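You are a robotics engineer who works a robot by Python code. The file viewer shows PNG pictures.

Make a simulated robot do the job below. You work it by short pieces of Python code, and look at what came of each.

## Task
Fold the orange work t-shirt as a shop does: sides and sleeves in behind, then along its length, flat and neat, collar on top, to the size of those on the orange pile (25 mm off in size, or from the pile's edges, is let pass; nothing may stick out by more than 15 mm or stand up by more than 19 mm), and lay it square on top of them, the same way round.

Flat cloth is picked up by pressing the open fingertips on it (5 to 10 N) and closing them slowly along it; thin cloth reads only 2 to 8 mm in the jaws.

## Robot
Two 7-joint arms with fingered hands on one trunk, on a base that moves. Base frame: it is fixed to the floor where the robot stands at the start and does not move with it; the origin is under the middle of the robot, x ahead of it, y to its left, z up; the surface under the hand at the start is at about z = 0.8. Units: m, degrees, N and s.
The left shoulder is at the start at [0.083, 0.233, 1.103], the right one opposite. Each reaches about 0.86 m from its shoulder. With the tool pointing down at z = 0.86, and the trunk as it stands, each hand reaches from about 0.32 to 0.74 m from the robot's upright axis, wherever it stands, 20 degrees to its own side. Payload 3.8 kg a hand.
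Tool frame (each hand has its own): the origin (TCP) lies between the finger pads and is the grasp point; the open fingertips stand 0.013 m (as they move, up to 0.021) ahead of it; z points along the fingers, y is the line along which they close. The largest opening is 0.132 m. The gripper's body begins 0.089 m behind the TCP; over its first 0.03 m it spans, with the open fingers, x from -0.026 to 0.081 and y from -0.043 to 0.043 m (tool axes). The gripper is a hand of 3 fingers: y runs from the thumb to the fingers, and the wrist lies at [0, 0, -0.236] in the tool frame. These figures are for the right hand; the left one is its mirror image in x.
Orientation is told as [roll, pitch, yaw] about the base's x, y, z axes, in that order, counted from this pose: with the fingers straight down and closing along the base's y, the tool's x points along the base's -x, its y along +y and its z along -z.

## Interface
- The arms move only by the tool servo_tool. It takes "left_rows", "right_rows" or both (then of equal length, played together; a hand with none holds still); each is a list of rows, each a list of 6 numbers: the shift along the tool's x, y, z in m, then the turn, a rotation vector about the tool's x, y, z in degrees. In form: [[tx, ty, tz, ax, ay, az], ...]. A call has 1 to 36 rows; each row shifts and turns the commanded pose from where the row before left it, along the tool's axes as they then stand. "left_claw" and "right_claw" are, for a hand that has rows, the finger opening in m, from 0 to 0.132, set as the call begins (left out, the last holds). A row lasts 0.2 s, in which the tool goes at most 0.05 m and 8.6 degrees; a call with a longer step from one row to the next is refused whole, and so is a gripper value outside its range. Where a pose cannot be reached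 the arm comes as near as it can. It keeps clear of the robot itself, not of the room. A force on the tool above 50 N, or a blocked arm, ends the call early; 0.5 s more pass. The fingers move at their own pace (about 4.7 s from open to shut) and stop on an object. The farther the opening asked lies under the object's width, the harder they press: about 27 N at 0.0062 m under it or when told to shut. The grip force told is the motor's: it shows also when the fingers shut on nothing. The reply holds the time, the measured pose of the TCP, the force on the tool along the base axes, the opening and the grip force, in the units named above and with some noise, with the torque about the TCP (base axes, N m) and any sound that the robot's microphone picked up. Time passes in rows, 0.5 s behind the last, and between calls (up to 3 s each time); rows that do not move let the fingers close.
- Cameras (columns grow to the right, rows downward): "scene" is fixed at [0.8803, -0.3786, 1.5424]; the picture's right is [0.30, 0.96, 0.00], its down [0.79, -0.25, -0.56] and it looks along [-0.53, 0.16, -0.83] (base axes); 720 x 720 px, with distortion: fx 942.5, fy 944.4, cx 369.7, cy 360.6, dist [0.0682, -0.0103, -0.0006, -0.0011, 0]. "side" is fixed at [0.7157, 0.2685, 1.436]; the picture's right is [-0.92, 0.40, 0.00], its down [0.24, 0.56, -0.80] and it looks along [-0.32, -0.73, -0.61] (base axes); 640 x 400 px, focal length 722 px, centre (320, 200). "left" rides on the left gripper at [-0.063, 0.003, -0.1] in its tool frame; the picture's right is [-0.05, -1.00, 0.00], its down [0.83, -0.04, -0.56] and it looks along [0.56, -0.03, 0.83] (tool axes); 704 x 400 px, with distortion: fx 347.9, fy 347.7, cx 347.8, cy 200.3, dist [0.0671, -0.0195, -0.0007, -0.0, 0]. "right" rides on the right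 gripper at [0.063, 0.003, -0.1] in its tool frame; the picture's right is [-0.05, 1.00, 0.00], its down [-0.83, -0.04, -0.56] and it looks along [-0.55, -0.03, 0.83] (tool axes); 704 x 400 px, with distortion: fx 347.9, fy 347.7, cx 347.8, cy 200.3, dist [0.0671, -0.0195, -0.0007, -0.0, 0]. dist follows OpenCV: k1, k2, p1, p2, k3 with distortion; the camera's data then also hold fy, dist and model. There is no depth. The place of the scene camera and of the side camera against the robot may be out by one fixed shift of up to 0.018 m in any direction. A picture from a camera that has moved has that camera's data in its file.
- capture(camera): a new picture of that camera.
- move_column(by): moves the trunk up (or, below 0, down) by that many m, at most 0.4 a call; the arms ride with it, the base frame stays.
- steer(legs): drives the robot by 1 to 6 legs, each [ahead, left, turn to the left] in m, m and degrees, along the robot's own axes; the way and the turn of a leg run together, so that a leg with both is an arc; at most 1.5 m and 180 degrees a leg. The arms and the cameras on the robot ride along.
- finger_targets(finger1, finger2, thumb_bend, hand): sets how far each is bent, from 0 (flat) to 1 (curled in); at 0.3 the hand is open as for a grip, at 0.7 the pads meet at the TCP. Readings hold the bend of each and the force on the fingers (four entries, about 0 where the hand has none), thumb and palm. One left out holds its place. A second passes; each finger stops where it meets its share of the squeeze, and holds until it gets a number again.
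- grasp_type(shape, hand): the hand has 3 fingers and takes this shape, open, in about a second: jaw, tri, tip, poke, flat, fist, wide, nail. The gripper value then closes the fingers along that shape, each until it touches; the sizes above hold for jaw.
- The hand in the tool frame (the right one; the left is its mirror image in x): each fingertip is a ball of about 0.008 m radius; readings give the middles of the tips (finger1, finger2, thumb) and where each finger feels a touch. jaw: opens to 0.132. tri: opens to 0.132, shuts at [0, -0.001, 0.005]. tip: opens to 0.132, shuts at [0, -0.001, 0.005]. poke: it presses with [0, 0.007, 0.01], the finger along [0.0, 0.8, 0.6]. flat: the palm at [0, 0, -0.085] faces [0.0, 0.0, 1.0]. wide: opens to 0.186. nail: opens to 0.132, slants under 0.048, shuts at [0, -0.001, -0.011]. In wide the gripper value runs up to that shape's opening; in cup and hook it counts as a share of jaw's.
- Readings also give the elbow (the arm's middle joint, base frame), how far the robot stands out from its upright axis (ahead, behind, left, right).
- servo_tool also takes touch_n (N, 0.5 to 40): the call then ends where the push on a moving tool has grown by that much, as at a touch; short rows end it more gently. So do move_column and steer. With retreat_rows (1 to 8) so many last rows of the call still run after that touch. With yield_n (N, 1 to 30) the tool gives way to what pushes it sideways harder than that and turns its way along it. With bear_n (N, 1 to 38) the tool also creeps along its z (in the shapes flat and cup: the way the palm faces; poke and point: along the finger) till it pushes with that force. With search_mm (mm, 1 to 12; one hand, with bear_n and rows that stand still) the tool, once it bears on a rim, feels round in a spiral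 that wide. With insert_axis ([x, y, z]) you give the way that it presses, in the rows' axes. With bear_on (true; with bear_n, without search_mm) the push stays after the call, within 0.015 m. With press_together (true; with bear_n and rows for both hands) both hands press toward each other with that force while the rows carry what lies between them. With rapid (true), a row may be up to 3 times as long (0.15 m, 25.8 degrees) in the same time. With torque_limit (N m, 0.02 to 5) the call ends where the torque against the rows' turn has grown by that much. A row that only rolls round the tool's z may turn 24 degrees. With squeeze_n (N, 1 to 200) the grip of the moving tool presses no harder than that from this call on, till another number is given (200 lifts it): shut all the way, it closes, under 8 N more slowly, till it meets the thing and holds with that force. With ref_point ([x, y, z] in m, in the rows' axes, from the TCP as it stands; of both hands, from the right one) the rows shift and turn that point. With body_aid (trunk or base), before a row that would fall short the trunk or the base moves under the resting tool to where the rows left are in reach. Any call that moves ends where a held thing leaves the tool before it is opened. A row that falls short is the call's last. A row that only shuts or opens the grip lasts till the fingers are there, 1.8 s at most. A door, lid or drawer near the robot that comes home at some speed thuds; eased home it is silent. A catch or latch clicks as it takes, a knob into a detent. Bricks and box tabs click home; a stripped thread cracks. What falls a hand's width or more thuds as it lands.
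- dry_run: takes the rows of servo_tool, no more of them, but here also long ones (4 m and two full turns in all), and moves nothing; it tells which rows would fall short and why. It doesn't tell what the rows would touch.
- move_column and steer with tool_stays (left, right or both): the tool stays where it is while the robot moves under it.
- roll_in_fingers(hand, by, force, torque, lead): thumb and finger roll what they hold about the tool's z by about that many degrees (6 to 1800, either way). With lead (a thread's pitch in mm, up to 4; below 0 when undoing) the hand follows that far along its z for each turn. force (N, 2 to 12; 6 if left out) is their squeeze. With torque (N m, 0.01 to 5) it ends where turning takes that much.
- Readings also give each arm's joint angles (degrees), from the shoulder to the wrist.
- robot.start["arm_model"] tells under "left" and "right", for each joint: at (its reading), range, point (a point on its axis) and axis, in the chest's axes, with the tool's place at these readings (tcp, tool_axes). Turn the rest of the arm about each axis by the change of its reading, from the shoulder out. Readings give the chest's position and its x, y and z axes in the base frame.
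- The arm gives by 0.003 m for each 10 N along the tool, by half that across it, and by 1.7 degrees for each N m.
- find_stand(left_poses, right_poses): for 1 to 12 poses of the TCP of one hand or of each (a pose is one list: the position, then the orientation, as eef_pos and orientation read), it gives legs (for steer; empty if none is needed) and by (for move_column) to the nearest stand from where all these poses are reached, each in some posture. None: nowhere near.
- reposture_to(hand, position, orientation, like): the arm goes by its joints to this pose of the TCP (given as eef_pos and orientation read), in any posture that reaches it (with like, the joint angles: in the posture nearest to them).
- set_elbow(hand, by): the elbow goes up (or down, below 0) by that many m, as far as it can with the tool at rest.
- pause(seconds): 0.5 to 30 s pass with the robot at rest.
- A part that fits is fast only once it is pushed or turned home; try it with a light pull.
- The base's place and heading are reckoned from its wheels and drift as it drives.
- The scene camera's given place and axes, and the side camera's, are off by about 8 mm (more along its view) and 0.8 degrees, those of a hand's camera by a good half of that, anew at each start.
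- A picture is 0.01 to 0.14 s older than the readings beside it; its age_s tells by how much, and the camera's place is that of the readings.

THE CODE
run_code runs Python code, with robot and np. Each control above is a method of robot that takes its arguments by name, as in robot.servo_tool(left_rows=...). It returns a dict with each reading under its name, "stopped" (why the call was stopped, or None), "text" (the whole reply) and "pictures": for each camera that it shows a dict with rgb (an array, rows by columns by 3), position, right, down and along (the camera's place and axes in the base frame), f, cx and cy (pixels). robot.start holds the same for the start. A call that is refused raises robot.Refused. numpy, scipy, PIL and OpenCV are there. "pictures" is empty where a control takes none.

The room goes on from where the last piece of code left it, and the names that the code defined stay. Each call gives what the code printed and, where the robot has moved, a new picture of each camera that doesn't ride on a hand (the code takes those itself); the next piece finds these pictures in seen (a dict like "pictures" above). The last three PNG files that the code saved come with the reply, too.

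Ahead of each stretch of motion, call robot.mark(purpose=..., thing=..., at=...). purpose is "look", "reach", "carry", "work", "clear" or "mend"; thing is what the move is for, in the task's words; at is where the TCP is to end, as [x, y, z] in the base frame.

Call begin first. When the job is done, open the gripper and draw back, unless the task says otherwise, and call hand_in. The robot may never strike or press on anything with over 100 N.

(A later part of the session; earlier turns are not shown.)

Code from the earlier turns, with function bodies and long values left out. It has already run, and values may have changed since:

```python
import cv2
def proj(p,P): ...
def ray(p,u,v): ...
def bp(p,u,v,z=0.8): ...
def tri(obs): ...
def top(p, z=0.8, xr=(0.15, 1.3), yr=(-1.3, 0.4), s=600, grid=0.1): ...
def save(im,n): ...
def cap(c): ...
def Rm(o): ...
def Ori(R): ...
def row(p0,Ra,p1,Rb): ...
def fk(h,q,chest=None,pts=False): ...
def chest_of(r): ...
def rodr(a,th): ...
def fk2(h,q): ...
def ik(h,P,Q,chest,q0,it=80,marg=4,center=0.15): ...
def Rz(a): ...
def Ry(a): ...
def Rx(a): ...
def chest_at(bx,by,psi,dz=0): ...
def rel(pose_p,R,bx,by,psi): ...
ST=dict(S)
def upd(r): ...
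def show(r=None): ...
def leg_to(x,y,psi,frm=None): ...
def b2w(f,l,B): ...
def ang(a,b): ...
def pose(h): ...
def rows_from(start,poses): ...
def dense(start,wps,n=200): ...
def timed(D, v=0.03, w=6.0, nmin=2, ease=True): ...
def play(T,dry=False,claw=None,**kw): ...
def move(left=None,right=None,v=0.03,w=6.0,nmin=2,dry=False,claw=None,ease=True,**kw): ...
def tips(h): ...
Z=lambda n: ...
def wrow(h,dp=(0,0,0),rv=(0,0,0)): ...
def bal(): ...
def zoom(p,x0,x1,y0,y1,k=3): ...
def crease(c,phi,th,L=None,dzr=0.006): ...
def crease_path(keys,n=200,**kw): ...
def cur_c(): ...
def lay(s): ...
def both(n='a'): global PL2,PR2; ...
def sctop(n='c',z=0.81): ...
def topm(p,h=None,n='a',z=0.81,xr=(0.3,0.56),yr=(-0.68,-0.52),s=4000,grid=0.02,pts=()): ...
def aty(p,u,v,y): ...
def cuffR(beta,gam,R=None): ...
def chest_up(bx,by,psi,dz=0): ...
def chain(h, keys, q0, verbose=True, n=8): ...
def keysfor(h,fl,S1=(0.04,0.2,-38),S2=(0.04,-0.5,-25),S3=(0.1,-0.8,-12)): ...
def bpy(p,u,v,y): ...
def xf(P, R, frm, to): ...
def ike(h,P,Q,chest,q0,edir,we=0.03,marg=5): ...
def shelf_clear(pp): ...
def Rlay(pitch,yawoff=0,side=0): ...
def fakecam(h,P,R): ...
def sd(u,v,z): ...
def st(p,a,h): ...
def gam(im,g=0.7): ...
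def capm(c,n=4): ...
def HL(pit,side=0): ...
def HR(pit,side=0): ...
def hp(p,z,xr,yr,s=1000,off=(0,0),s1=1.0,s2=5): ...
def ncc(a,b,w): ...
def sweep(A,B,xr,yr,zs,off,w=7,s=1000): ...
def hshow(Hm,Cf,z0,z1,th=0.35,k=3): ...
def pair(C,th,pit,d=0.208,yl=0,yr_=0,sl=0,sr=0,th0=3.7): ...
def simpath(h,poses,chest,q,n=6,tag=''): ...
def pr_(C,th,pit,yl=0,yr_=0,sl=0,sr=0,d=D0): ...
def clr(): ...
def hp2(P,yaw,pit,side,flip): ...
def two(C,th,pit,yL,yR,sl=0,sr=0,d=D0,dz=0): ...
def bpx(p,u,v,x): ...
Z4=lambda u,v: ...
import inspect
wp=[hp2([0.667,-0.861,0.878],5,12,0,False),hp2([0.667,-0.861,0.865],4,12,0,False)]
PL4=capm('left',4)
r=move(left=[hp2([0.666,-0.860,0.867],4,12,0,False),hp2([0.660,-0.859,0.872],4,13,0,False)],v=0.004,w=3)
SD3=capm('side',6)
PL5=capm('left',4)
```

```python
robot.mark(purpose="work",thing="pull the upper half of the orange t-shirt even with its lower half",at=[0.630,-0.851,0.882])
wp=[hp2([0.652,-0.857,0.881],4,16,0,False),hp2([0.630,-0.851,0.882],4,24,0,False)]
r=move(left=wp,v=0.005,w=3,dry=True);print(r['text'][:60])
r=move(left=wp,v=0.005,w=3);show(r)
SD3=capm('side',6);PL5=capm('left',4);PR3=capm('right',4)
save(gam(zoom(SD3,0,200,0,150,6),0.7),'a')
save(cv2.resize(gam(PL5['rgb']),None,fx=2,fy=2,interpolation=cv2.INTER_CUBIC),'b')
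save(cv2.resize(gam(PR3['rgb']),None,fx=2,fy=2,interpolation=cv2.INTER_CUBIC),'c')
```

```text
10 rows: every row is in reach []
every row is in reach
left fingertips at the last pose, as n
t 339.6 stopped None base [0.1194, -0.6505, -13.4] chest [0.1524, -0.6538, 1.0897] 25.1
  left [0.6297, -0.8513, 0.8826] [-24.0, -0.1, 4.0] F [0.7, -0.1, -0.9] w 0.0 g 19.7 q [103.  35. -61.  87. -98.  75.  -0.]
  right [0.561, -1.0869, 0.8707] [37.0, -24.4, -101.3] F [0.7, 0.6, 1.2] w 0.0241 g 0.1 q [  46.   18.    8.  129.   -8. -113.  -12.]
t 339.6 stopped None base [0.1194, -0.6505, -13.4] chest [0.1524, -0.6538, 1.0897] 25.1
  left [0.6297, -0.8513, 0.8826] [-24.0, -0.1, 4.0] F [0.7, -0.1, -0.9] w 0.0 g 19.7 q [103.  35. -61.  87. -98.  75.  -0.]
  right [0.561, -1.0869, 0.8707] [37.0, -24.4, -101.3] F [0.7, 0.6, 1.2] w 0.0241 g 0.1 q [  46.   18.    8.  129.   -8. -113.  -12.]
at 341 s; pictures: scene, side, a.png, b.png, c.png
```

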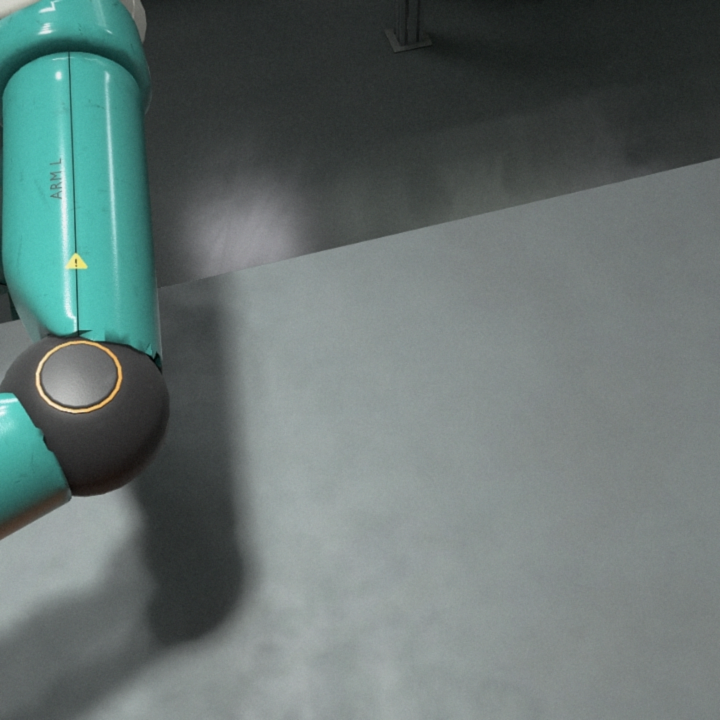

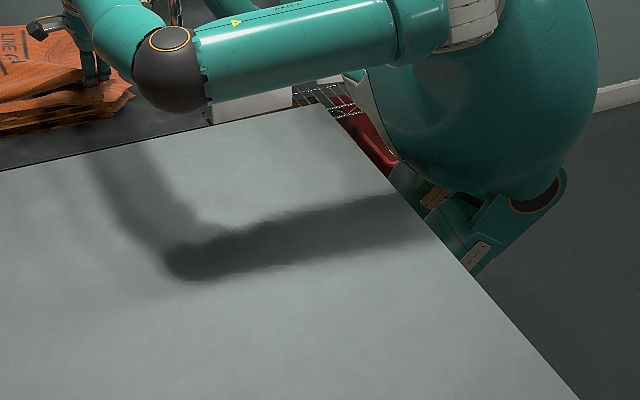

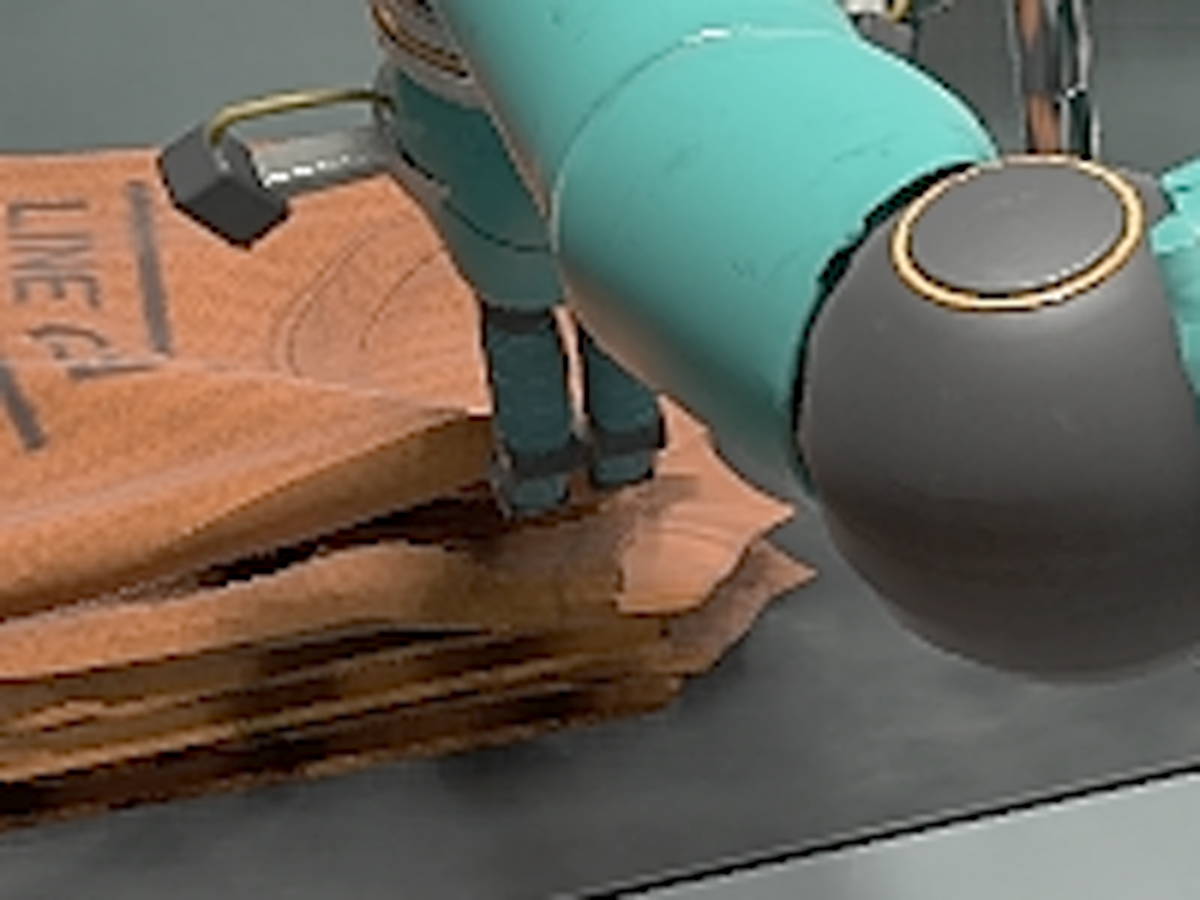

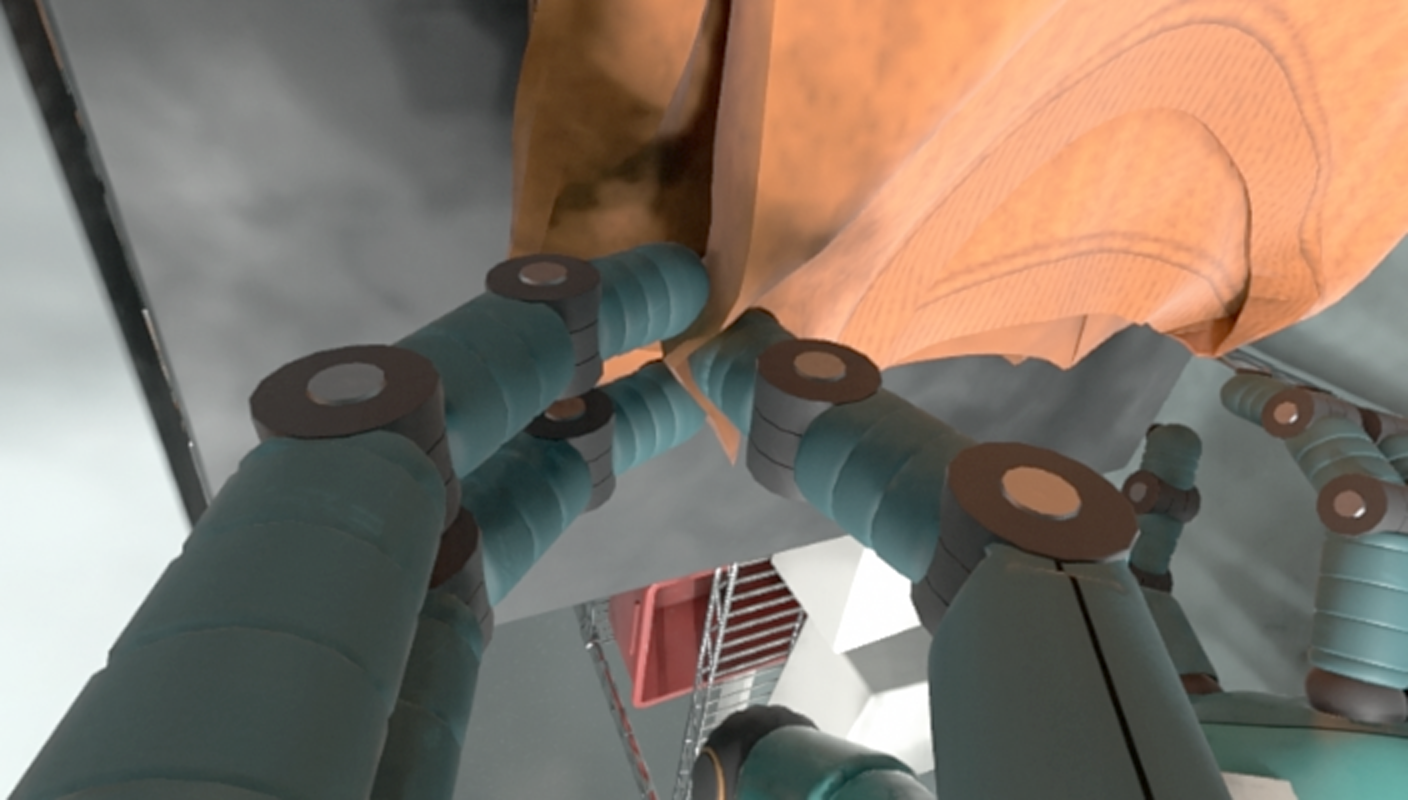

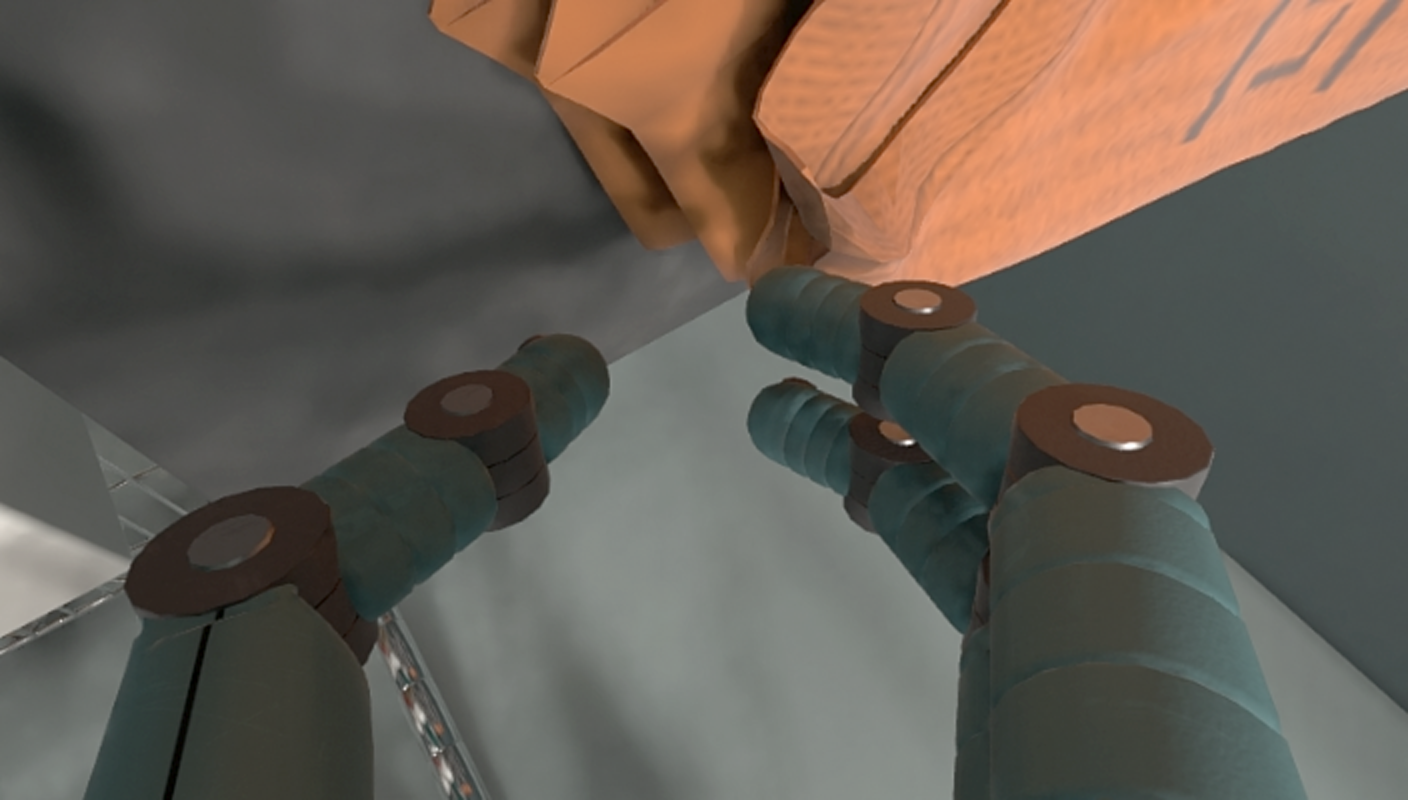

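```python
robot.mark(purpose="carry",thing="left shoulder of the orange t-shirt onto the hem",at=[0.625,-0.845,0.867])
wp=[hp2([0.626,-0.846,0.876],4,28,0,False),hp2([0.625,-0.845,0.867],4,32,0,False)]
r=move(left=wp,v=0.005,w=3,dry=True);print(r['text'][:60])
r=move(left=wp,v=0.005,w=3);show(r)
SD3=capm('side',6);PL5=capm('left',4)
save(gam(zoom(SD3,0,200,0,150,6),0.7),'a')
save(cv2.resize(gam(PL5['rgb']),None,fx=2,fy=2,interpolation=cv2.INTER_CUBIC),'b')
topm(PL5,'left','c',z=0.855,xr=(0.54,0.72),yr=(-1.15,-0.80),s=3600,grid=0.02)
```

```text
6 rows: every row is in reach []
every row is in reach
left fingertips at the last pose, as n
t 342.6 stopped None base [0.1194, -0.6505, -13.4] chest [0.1524, -0.6538, 1.0897] 25.1
  left [0.6256, -0.8456, 0.8668] [-31.9, 0.0, 4.1] F [0.4, -0.5, -0.2] w 0.0 g 20.1 q [  96.   39.  -60.   94. -102.   67.    0.]
  right [0.561, -1.0869, 0.8707] [37.0, -24.4, -101.3] F [0.8, 0.6, 1.2] w 0.0241 g 0.1 q [  46.   18.    8.  129.   -8. -113.  -12.]
t 342.6 stopped None base [0.1194, -0.6505, -13.4] chest [0.1524, -0.6538, 1.0897] 25.1
  left [0.6256, -0.8456, 0.8668] [-31.9, 0.0, 4.1] F [0.4, -0.5, -0.2] w 0.0 g 20.1 q [  96.   39.  -60.   94. -102.   67.    0.]
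  right [0.561, -1.0869, 0.8707] [37.0, -24.4, -101.3] F [0.8, 0.6, 1.2] w 0.0241 g 0.1 q [  46.   18.    8.  129.   -8. -113.  -12.]
at 343 s; pictures: scene, side, a.png, b.png, c.png
```

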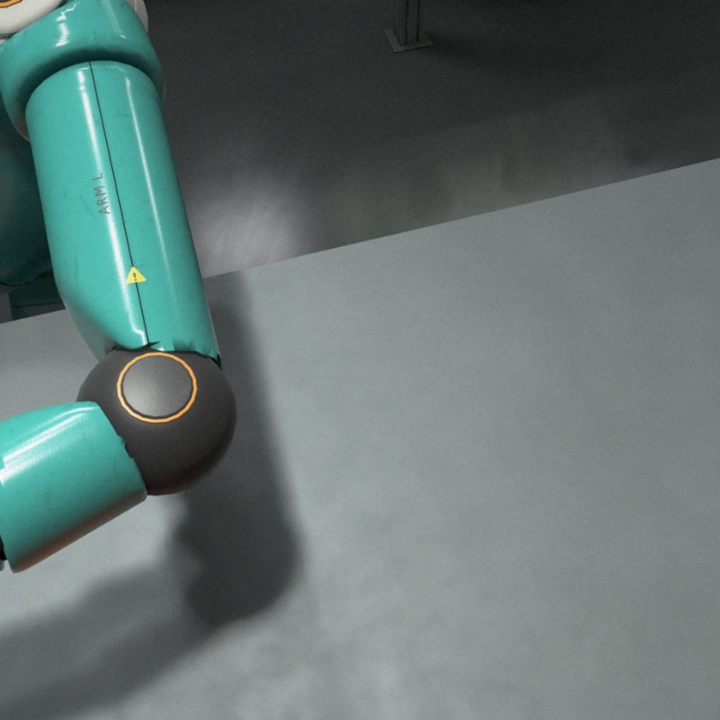

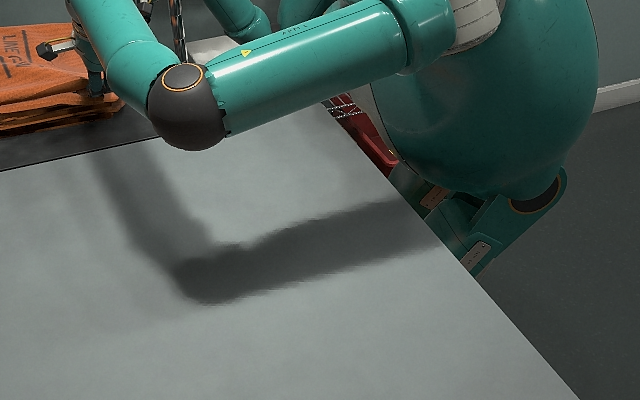

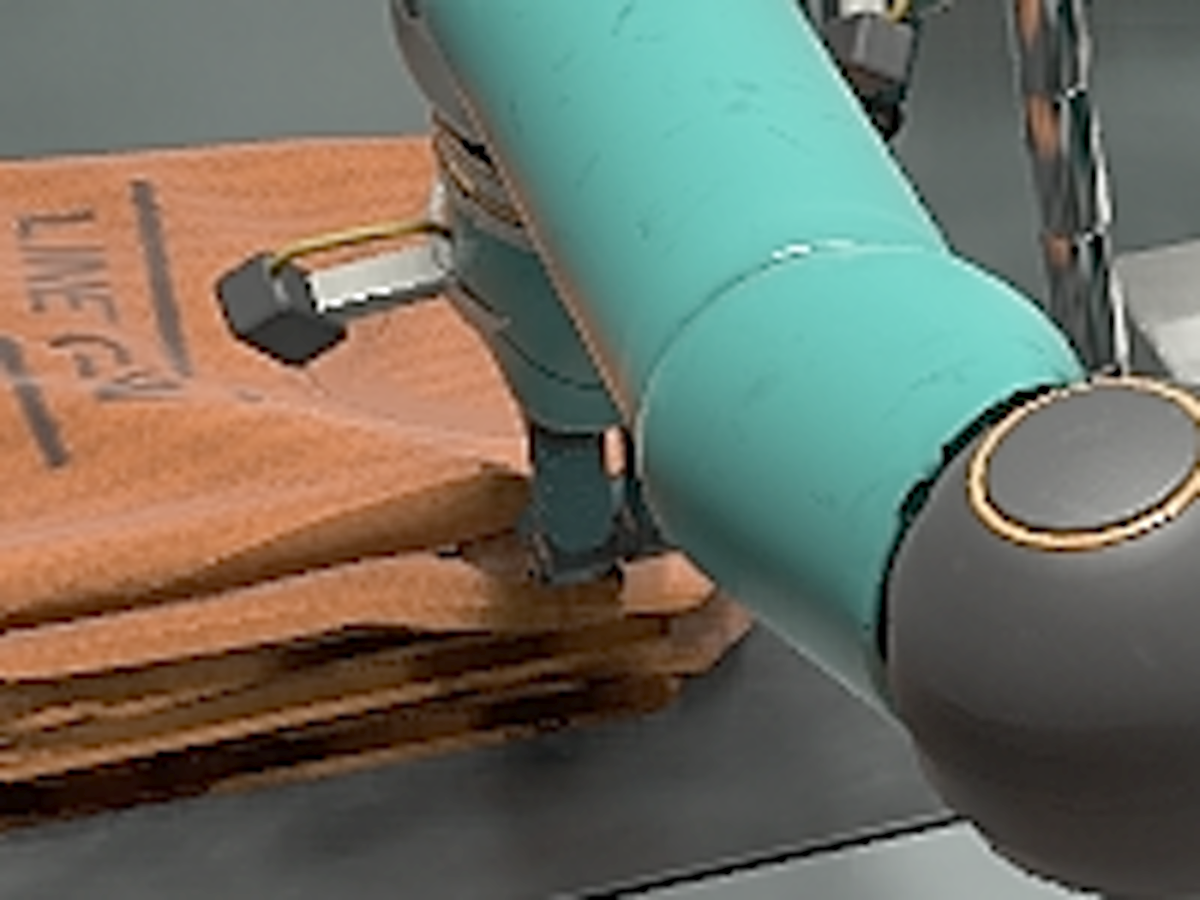

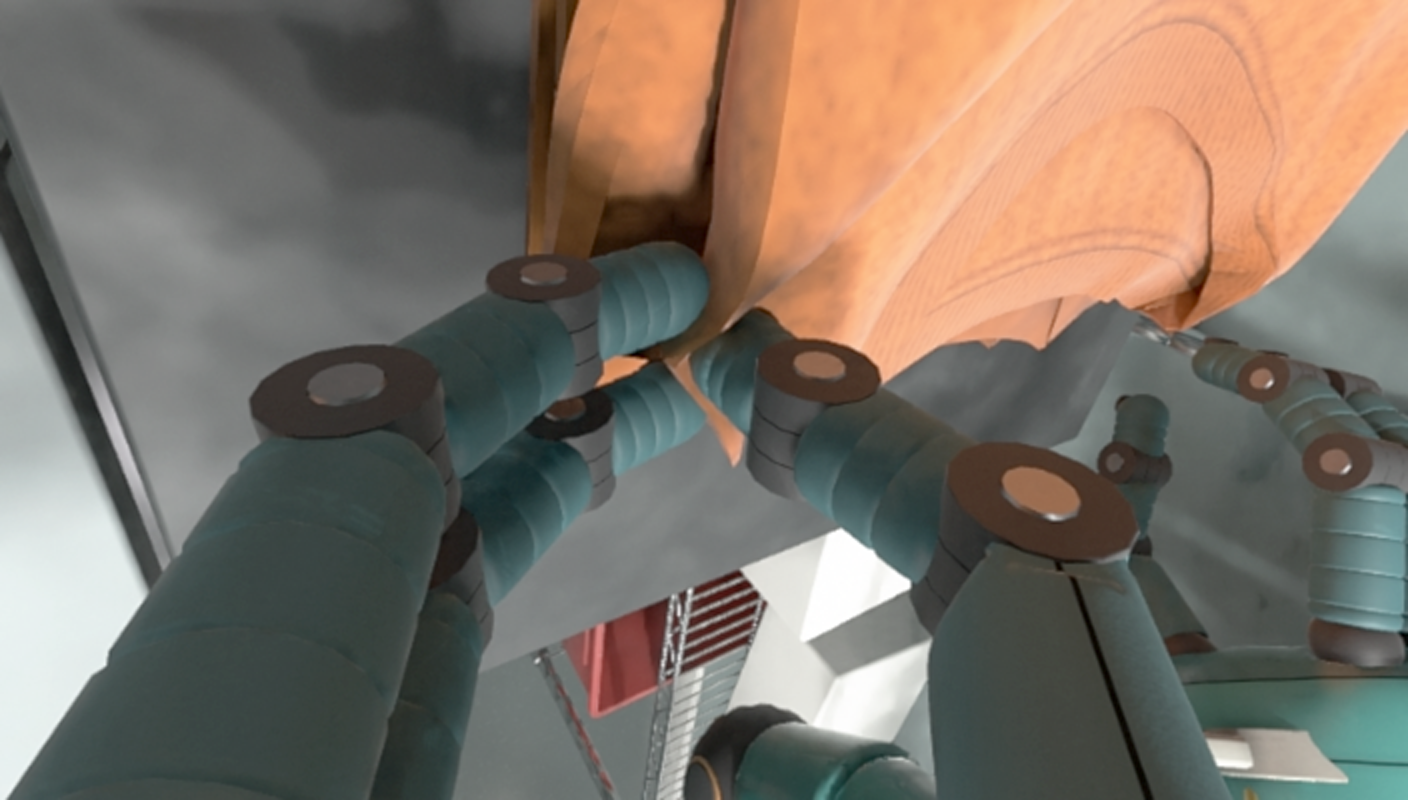

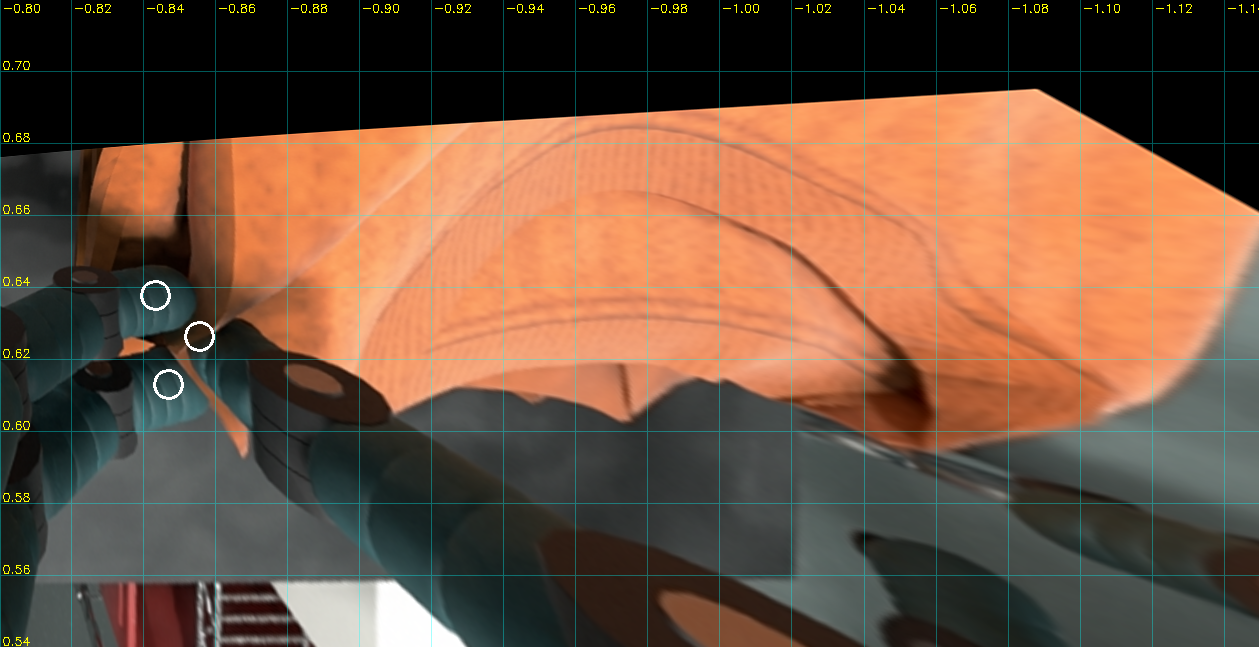

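```python
robot.mark(purpose="clear",thing="left shoulder of the orange t-shirt",at=[0.628,-0.822,0.864])
rows=[wrow('left',(0,0.001,0.0012))]*5+[wrow('left',(0.0005,0.004,-0.0005))]*2+[wrow('left',(0.0005,0.004,-0.0025))]*3
r=robot.servo_tool(left_rows=rows,left_claw=0.022);upd(r);show(r)
SD3=capm('side',6);PL5=capm('left',4)
save(gam(zoom(SD3,0,200,0,150,6),0.7),'a')
save(cv2.resize(gam(PL5['rgb']),None,fx=2,fy=2,interpolation=cv2.INTER_CUBIC),'b')
print(tips('left'),ST['left_elbow'] if 'left_elbow' in ST else [k for k in ST if 'elbow' in k])
```

```text
t 345.3 stopped None base [0.1194, -0.6505, -13.4] chest [0.1524, -0.6537, 1.0897] 25.1
  left [0.6282, -0.8202, 0.864] [-31.9, -0.1, 4.0] F [0.3, -0.2, -0.9] w 0.0238 g 0.1 q [  94.   43.  -59.   98. -101.   67.   -1.]
  right [0.561, -1.0869, 0.8707] [37.0, -24.5, -101.3] F [0.7, 0.7, 1.2] w 0.0241 g 0.1 q [  46.   18.    8.  129.   -8. -113.  -12.]
[[ 0.639 -0.806  0.85 ]
 [ 0.616 -0.808  0.85 ]
 [ 0.63  -0.839  0.871]] [0.567, -0.404, 1.027]
at 345 s; pictures: scene, side, a.png, b.png
```

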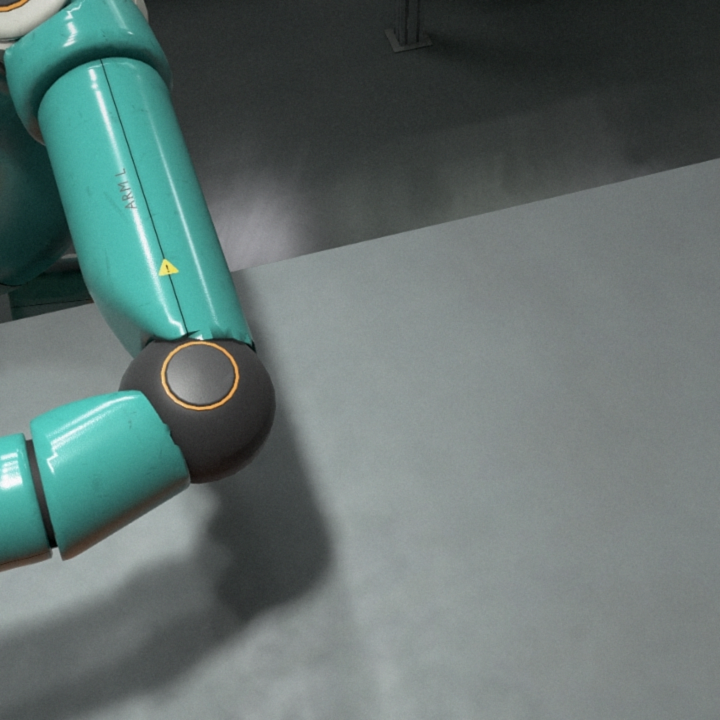

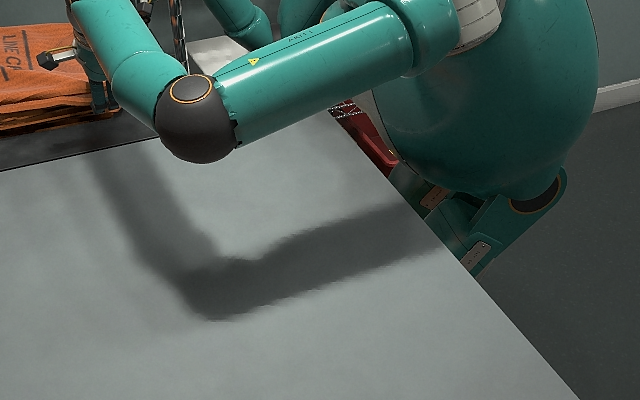

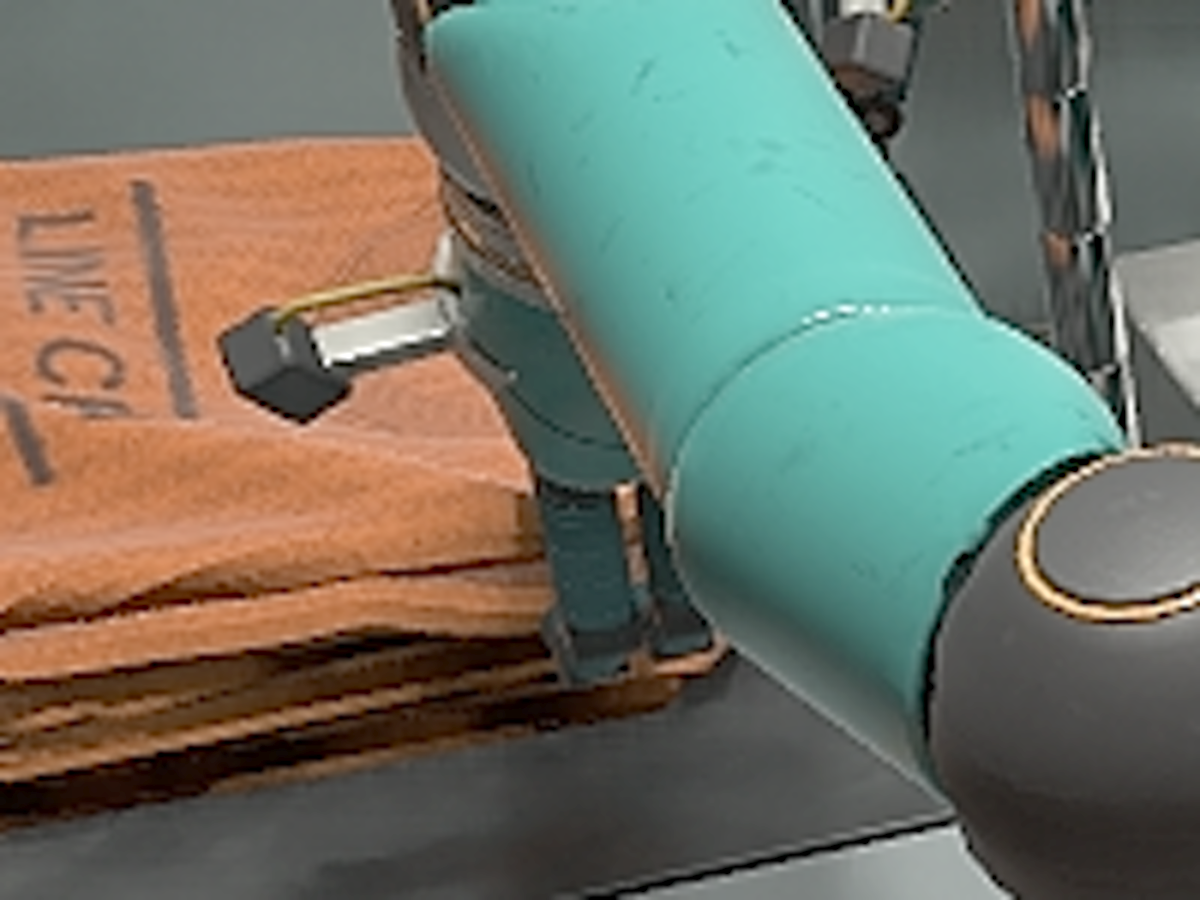

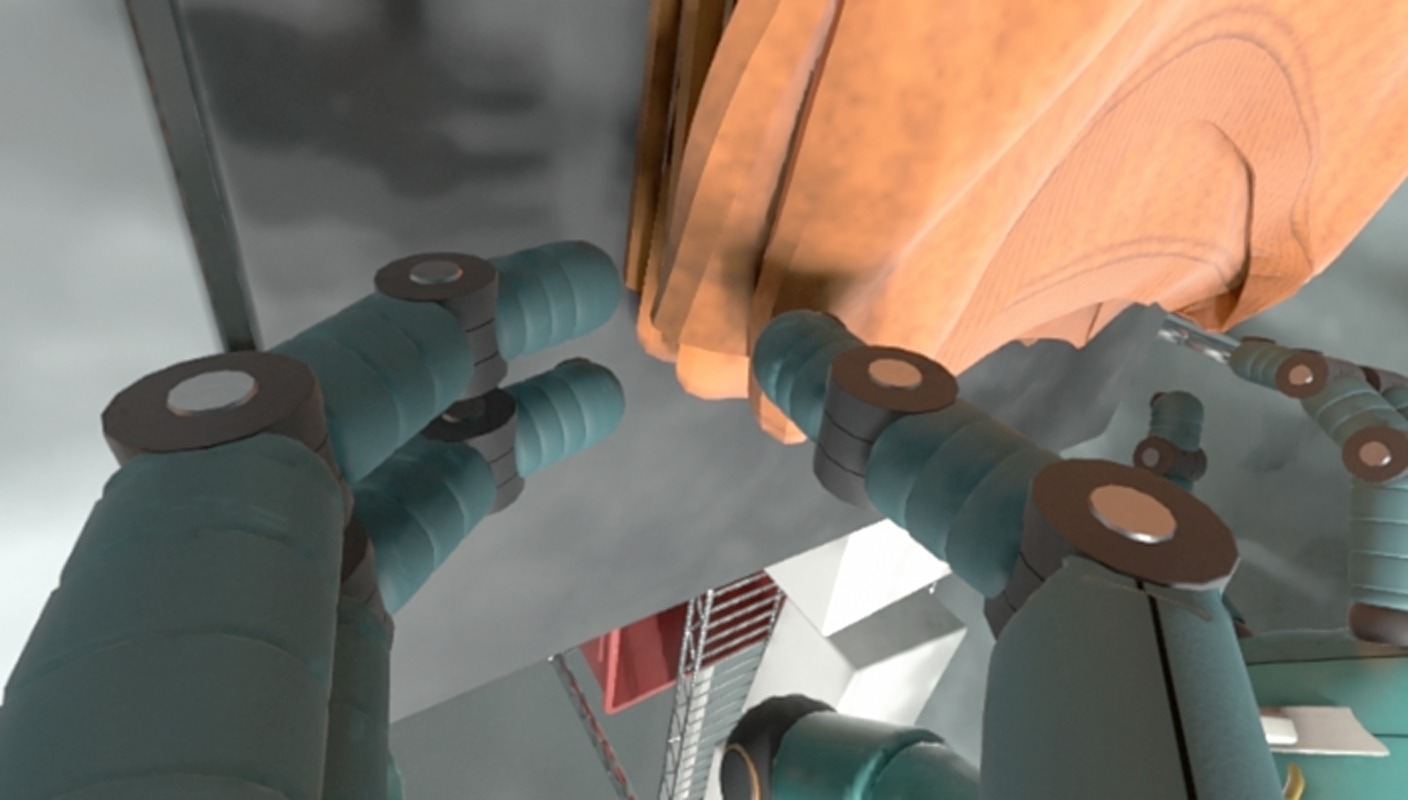

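```python
q0=np.array(ST['left_joint angles']);ch=chest_of(ST)
wp=[hp2([0.635,-0.822,0.905],12,28,0,False),hp2([0.66,-0.845,0.965],55,18,0,False),hp2([0.70,-0.86,0.99],90,12,0,False)]
simpath('left',[pose('left')]+wp+[hp2([0.78,-0.86,0.99],90,12,0,False),hp2([0.84,-0.86,0.98],90,20,0,False)],ch,q0)
r=move(left=wp,v=0.03,w=7.5,dry=True);print(r['text'][:60])
if 'every row' in r['text']:
    robot.mark(purpose="reach",thing="fold end of the orange t-shirt",at=[0.70,-0.86,0.99])
    r=move(left=wp,v=0.03,w=7.5,claw={'left':0.10});show(r)
    SD3=capm('side',6);A1=capm('left',6)
    save(gam(zoom(SD3,0,200,0,150,6),0.7),'a')
    save(cv2.resize(gam(A1['rgb'],0.9),None,fx=2,fy=2,interpolation=cv2.INTER_CUBIC),'b')
    topm(A1,None,'c',z=0.852,xr=(0.52,0.98),yr=(-1.18,-0.78),s=2200,grid=0.02)
```

```text
l0 [  94   43  -59   98 -101   66   -1] err 0.000 sw 0.45 elb [ 0.57 -0.4   1.03] wr [ 0.62 -0.7   1.06] clear 0.314
 l1 [104  44 -63  97 -98  70  11] err 0.000 sw 0.46 elb [ 0.57 -0.42  1.08] wr [ 0.61 -0.71  1.11] clear 0.308
 l2 [122  32 -72  80 -96  85  53] err 0.000 sw 0.51 elb [ 0.56 -0.51  1.16] wr [ 0.6  -0.8   1.19] clear 0.272
 l3 [131  18 -80  46 -87  92  69] err 0.000 sw 0.59 elb [ 0.52 -0.59  1.18] wr [ 0.65 -0.86  1.22] clear 0.256
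 l4 [132   8 -89  16 -79  87  48] err 0.017 sw 0.62 elb [ 0.5  -0.64  1.17] wr [ 0.71 -0.84  1.22] clear 0.266
 l5 [130   7 -91  12 -84  78  46] err 0.029 sw 0.62 elb [ 0.5  -0.64  1.15] wr [ 0.73 -0.83  1.19] clear 0.311
15 rows: every row is in reach []
every row is in reach
left fingertips at the last pose, as n
t 348.7 stopped None base [0.1194, -0.6505, -13.4] chest [0.1524, -0.6538, 1.0897] 25.1
  left [0.7, -0.8588, 0.9895] [-12.1, 0.1, 90.1] F [-0.5, 0.2, -0.2] w 0.0996 g 0.0 q [ 125.   16.  -63.   47. -103.   99.   69.]
  right [0.561, -1.0869, 0.8707] [37.0, -24.5, -101.3] F [0.7, 0.6, 1.3] w 0.0241 g 0.0 q [  46.   18.    8.  129.   -8. -113.  -12.]
t 348.7 stopped None base [0.1194, -0.6505, -13.4] chest [0.1524, -0.6538, 1.0897] 25.1
  left [0.7, -0.8588, 0.9895] [-12.1, 0.1, 90.1] F [-0.5, 0.2, -0.2] w 0.0996 g 0.0 q [ 125.   16.  -63.   47. -103.   99.   69.]
  right [0.561, -1.0869, 0.8707] [37.0, -24.5, -101.3] F [0.7, 0.6, 1.3] w 0.0241 g 0.0 q [  46.   18.    8.  129.   -8. -113.  -12.]
at 349 s; pictures: scene, side, a.png, b.png, c.png
```

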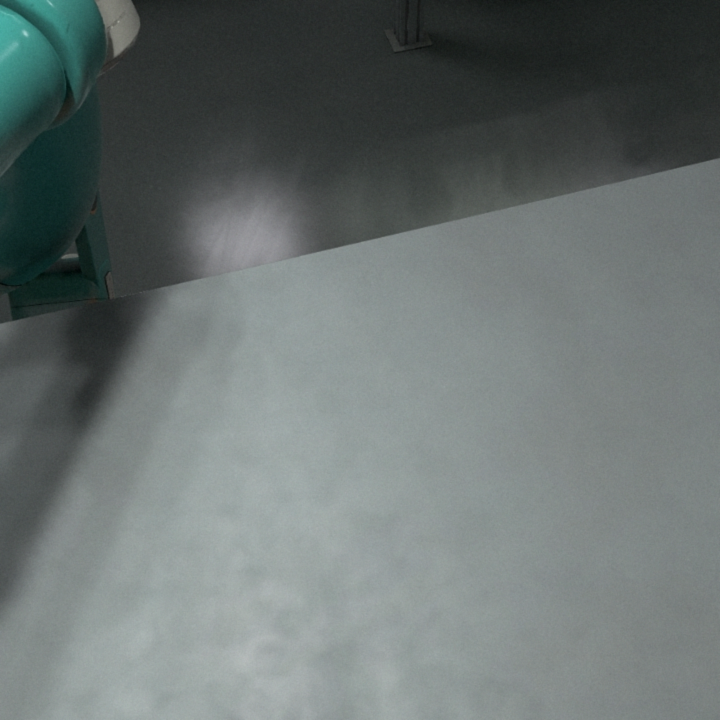

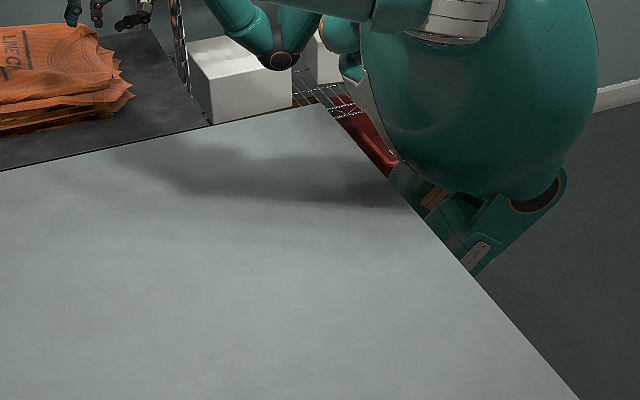

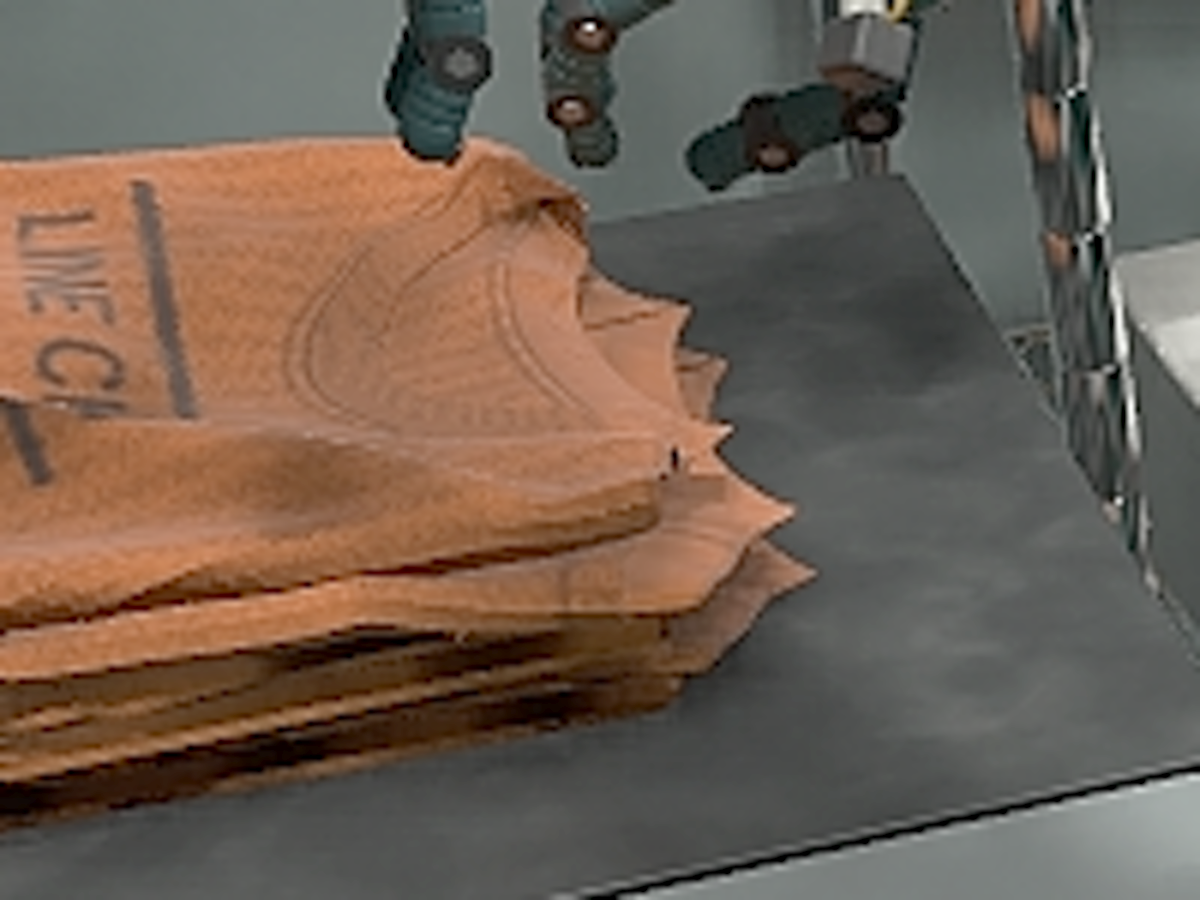

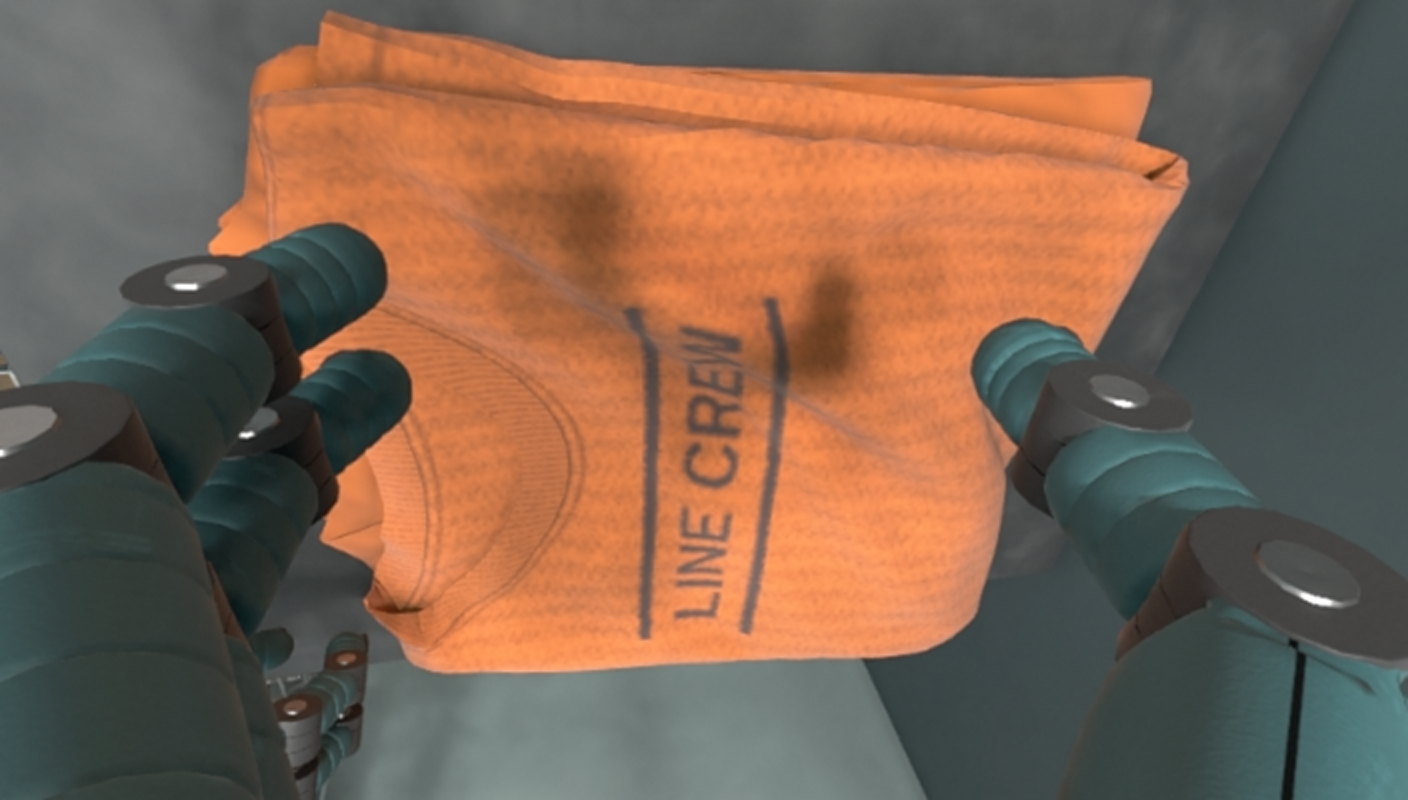

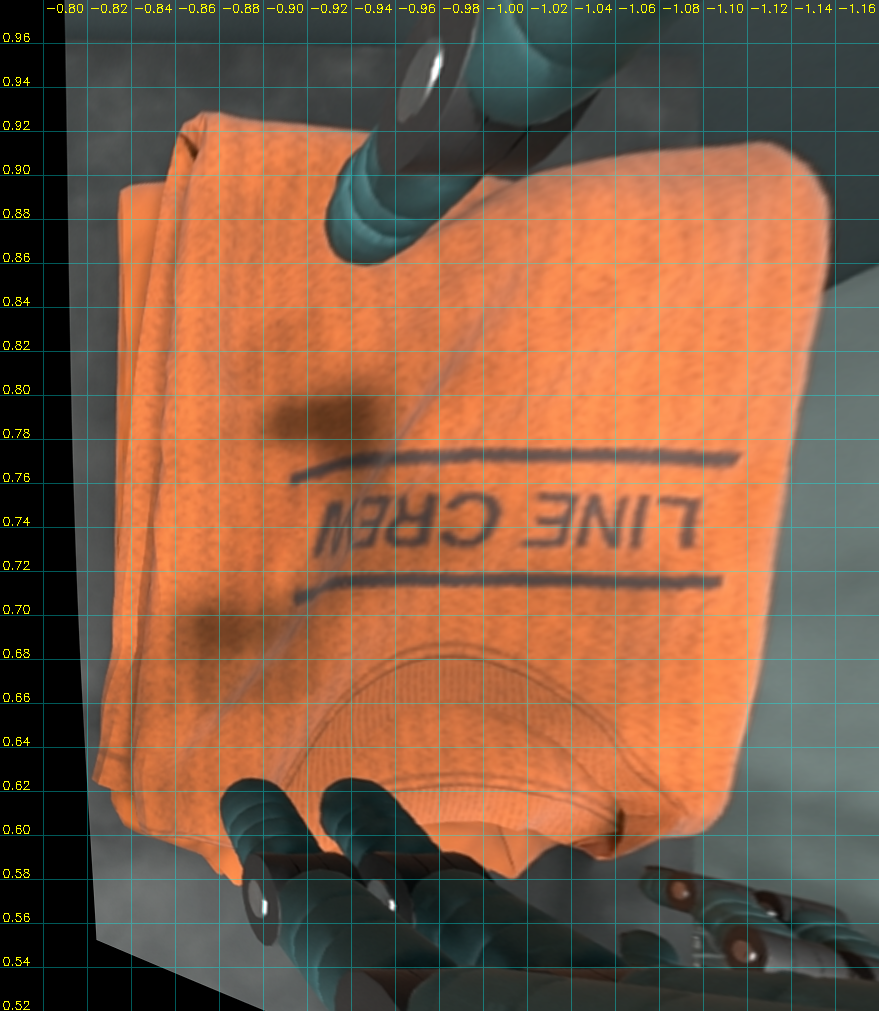

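```python
wp=[hp2([0.785,-0.86,0.975],90,22,0,False)]
simpath('left',[pose('left')]+wp,chest_of(ST),np.array(ST['left_joint angles']))
r=move(left=wp,v=0.03,w=7.5,dry=True);print(r['text'][:60])
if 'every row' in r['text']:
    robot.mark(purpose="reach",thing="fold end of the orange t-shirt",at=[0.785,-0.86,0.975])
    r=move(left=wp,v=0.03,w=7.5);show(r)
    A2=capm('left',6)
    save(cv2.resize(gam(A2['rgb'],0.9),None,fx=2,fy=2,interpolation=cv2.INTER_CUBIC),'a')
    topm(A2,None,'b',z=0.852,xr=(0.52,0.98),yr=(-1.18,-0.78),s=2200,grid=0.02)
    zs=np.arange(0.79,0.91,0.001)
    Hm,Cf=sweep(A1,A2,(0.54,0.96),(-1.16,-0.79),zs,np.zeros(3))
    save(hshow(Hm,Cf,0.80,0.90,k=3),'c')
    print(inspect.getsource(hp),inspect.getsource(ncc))
```

```text
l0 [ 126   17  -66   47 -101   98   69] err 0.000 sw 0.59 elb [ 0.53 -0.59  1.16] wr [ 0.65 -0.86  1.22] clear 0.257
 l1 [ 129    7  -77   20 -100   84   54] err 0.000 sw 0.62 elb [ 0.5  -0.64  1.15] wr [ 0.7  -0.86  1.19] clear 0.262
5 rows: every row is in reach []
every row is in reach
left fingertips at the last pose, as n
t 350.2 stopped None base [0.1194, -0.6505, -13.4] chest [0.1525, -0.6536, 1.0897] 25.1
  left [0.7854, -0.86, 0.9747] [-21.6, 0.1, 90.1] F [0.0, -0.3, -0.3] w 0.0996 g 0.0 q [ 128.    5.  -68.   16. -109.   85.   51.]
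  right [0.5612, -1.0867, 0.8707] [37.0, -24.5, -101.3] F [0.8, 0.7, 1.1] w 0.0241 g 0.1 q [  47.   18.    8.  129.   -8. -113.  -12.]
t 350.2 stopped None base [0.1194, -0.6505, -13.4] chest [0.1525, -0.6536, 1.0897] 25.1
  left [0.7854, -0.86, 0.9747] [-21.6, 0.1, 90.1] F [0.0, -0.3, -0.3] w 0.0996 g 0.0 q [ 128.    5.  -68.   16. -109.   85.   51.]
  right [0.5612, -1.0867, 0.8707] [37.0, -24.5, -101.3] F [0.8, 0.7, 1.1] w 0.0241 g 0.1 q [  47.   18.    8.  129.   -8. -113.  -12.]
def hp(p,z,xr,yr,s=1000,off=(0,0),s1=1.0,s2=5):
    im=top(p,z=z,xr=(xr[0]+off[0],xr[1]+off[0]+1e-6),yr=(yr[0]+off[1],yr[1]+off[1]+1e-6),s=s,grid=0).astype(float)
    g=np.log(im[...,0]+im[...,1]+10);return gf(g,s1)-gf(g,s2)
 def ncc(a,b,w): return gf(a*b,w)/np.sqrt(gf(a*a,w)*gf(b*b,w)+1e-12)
at 350 s; pictures: scene, side, a.png, b.png, c.png
```

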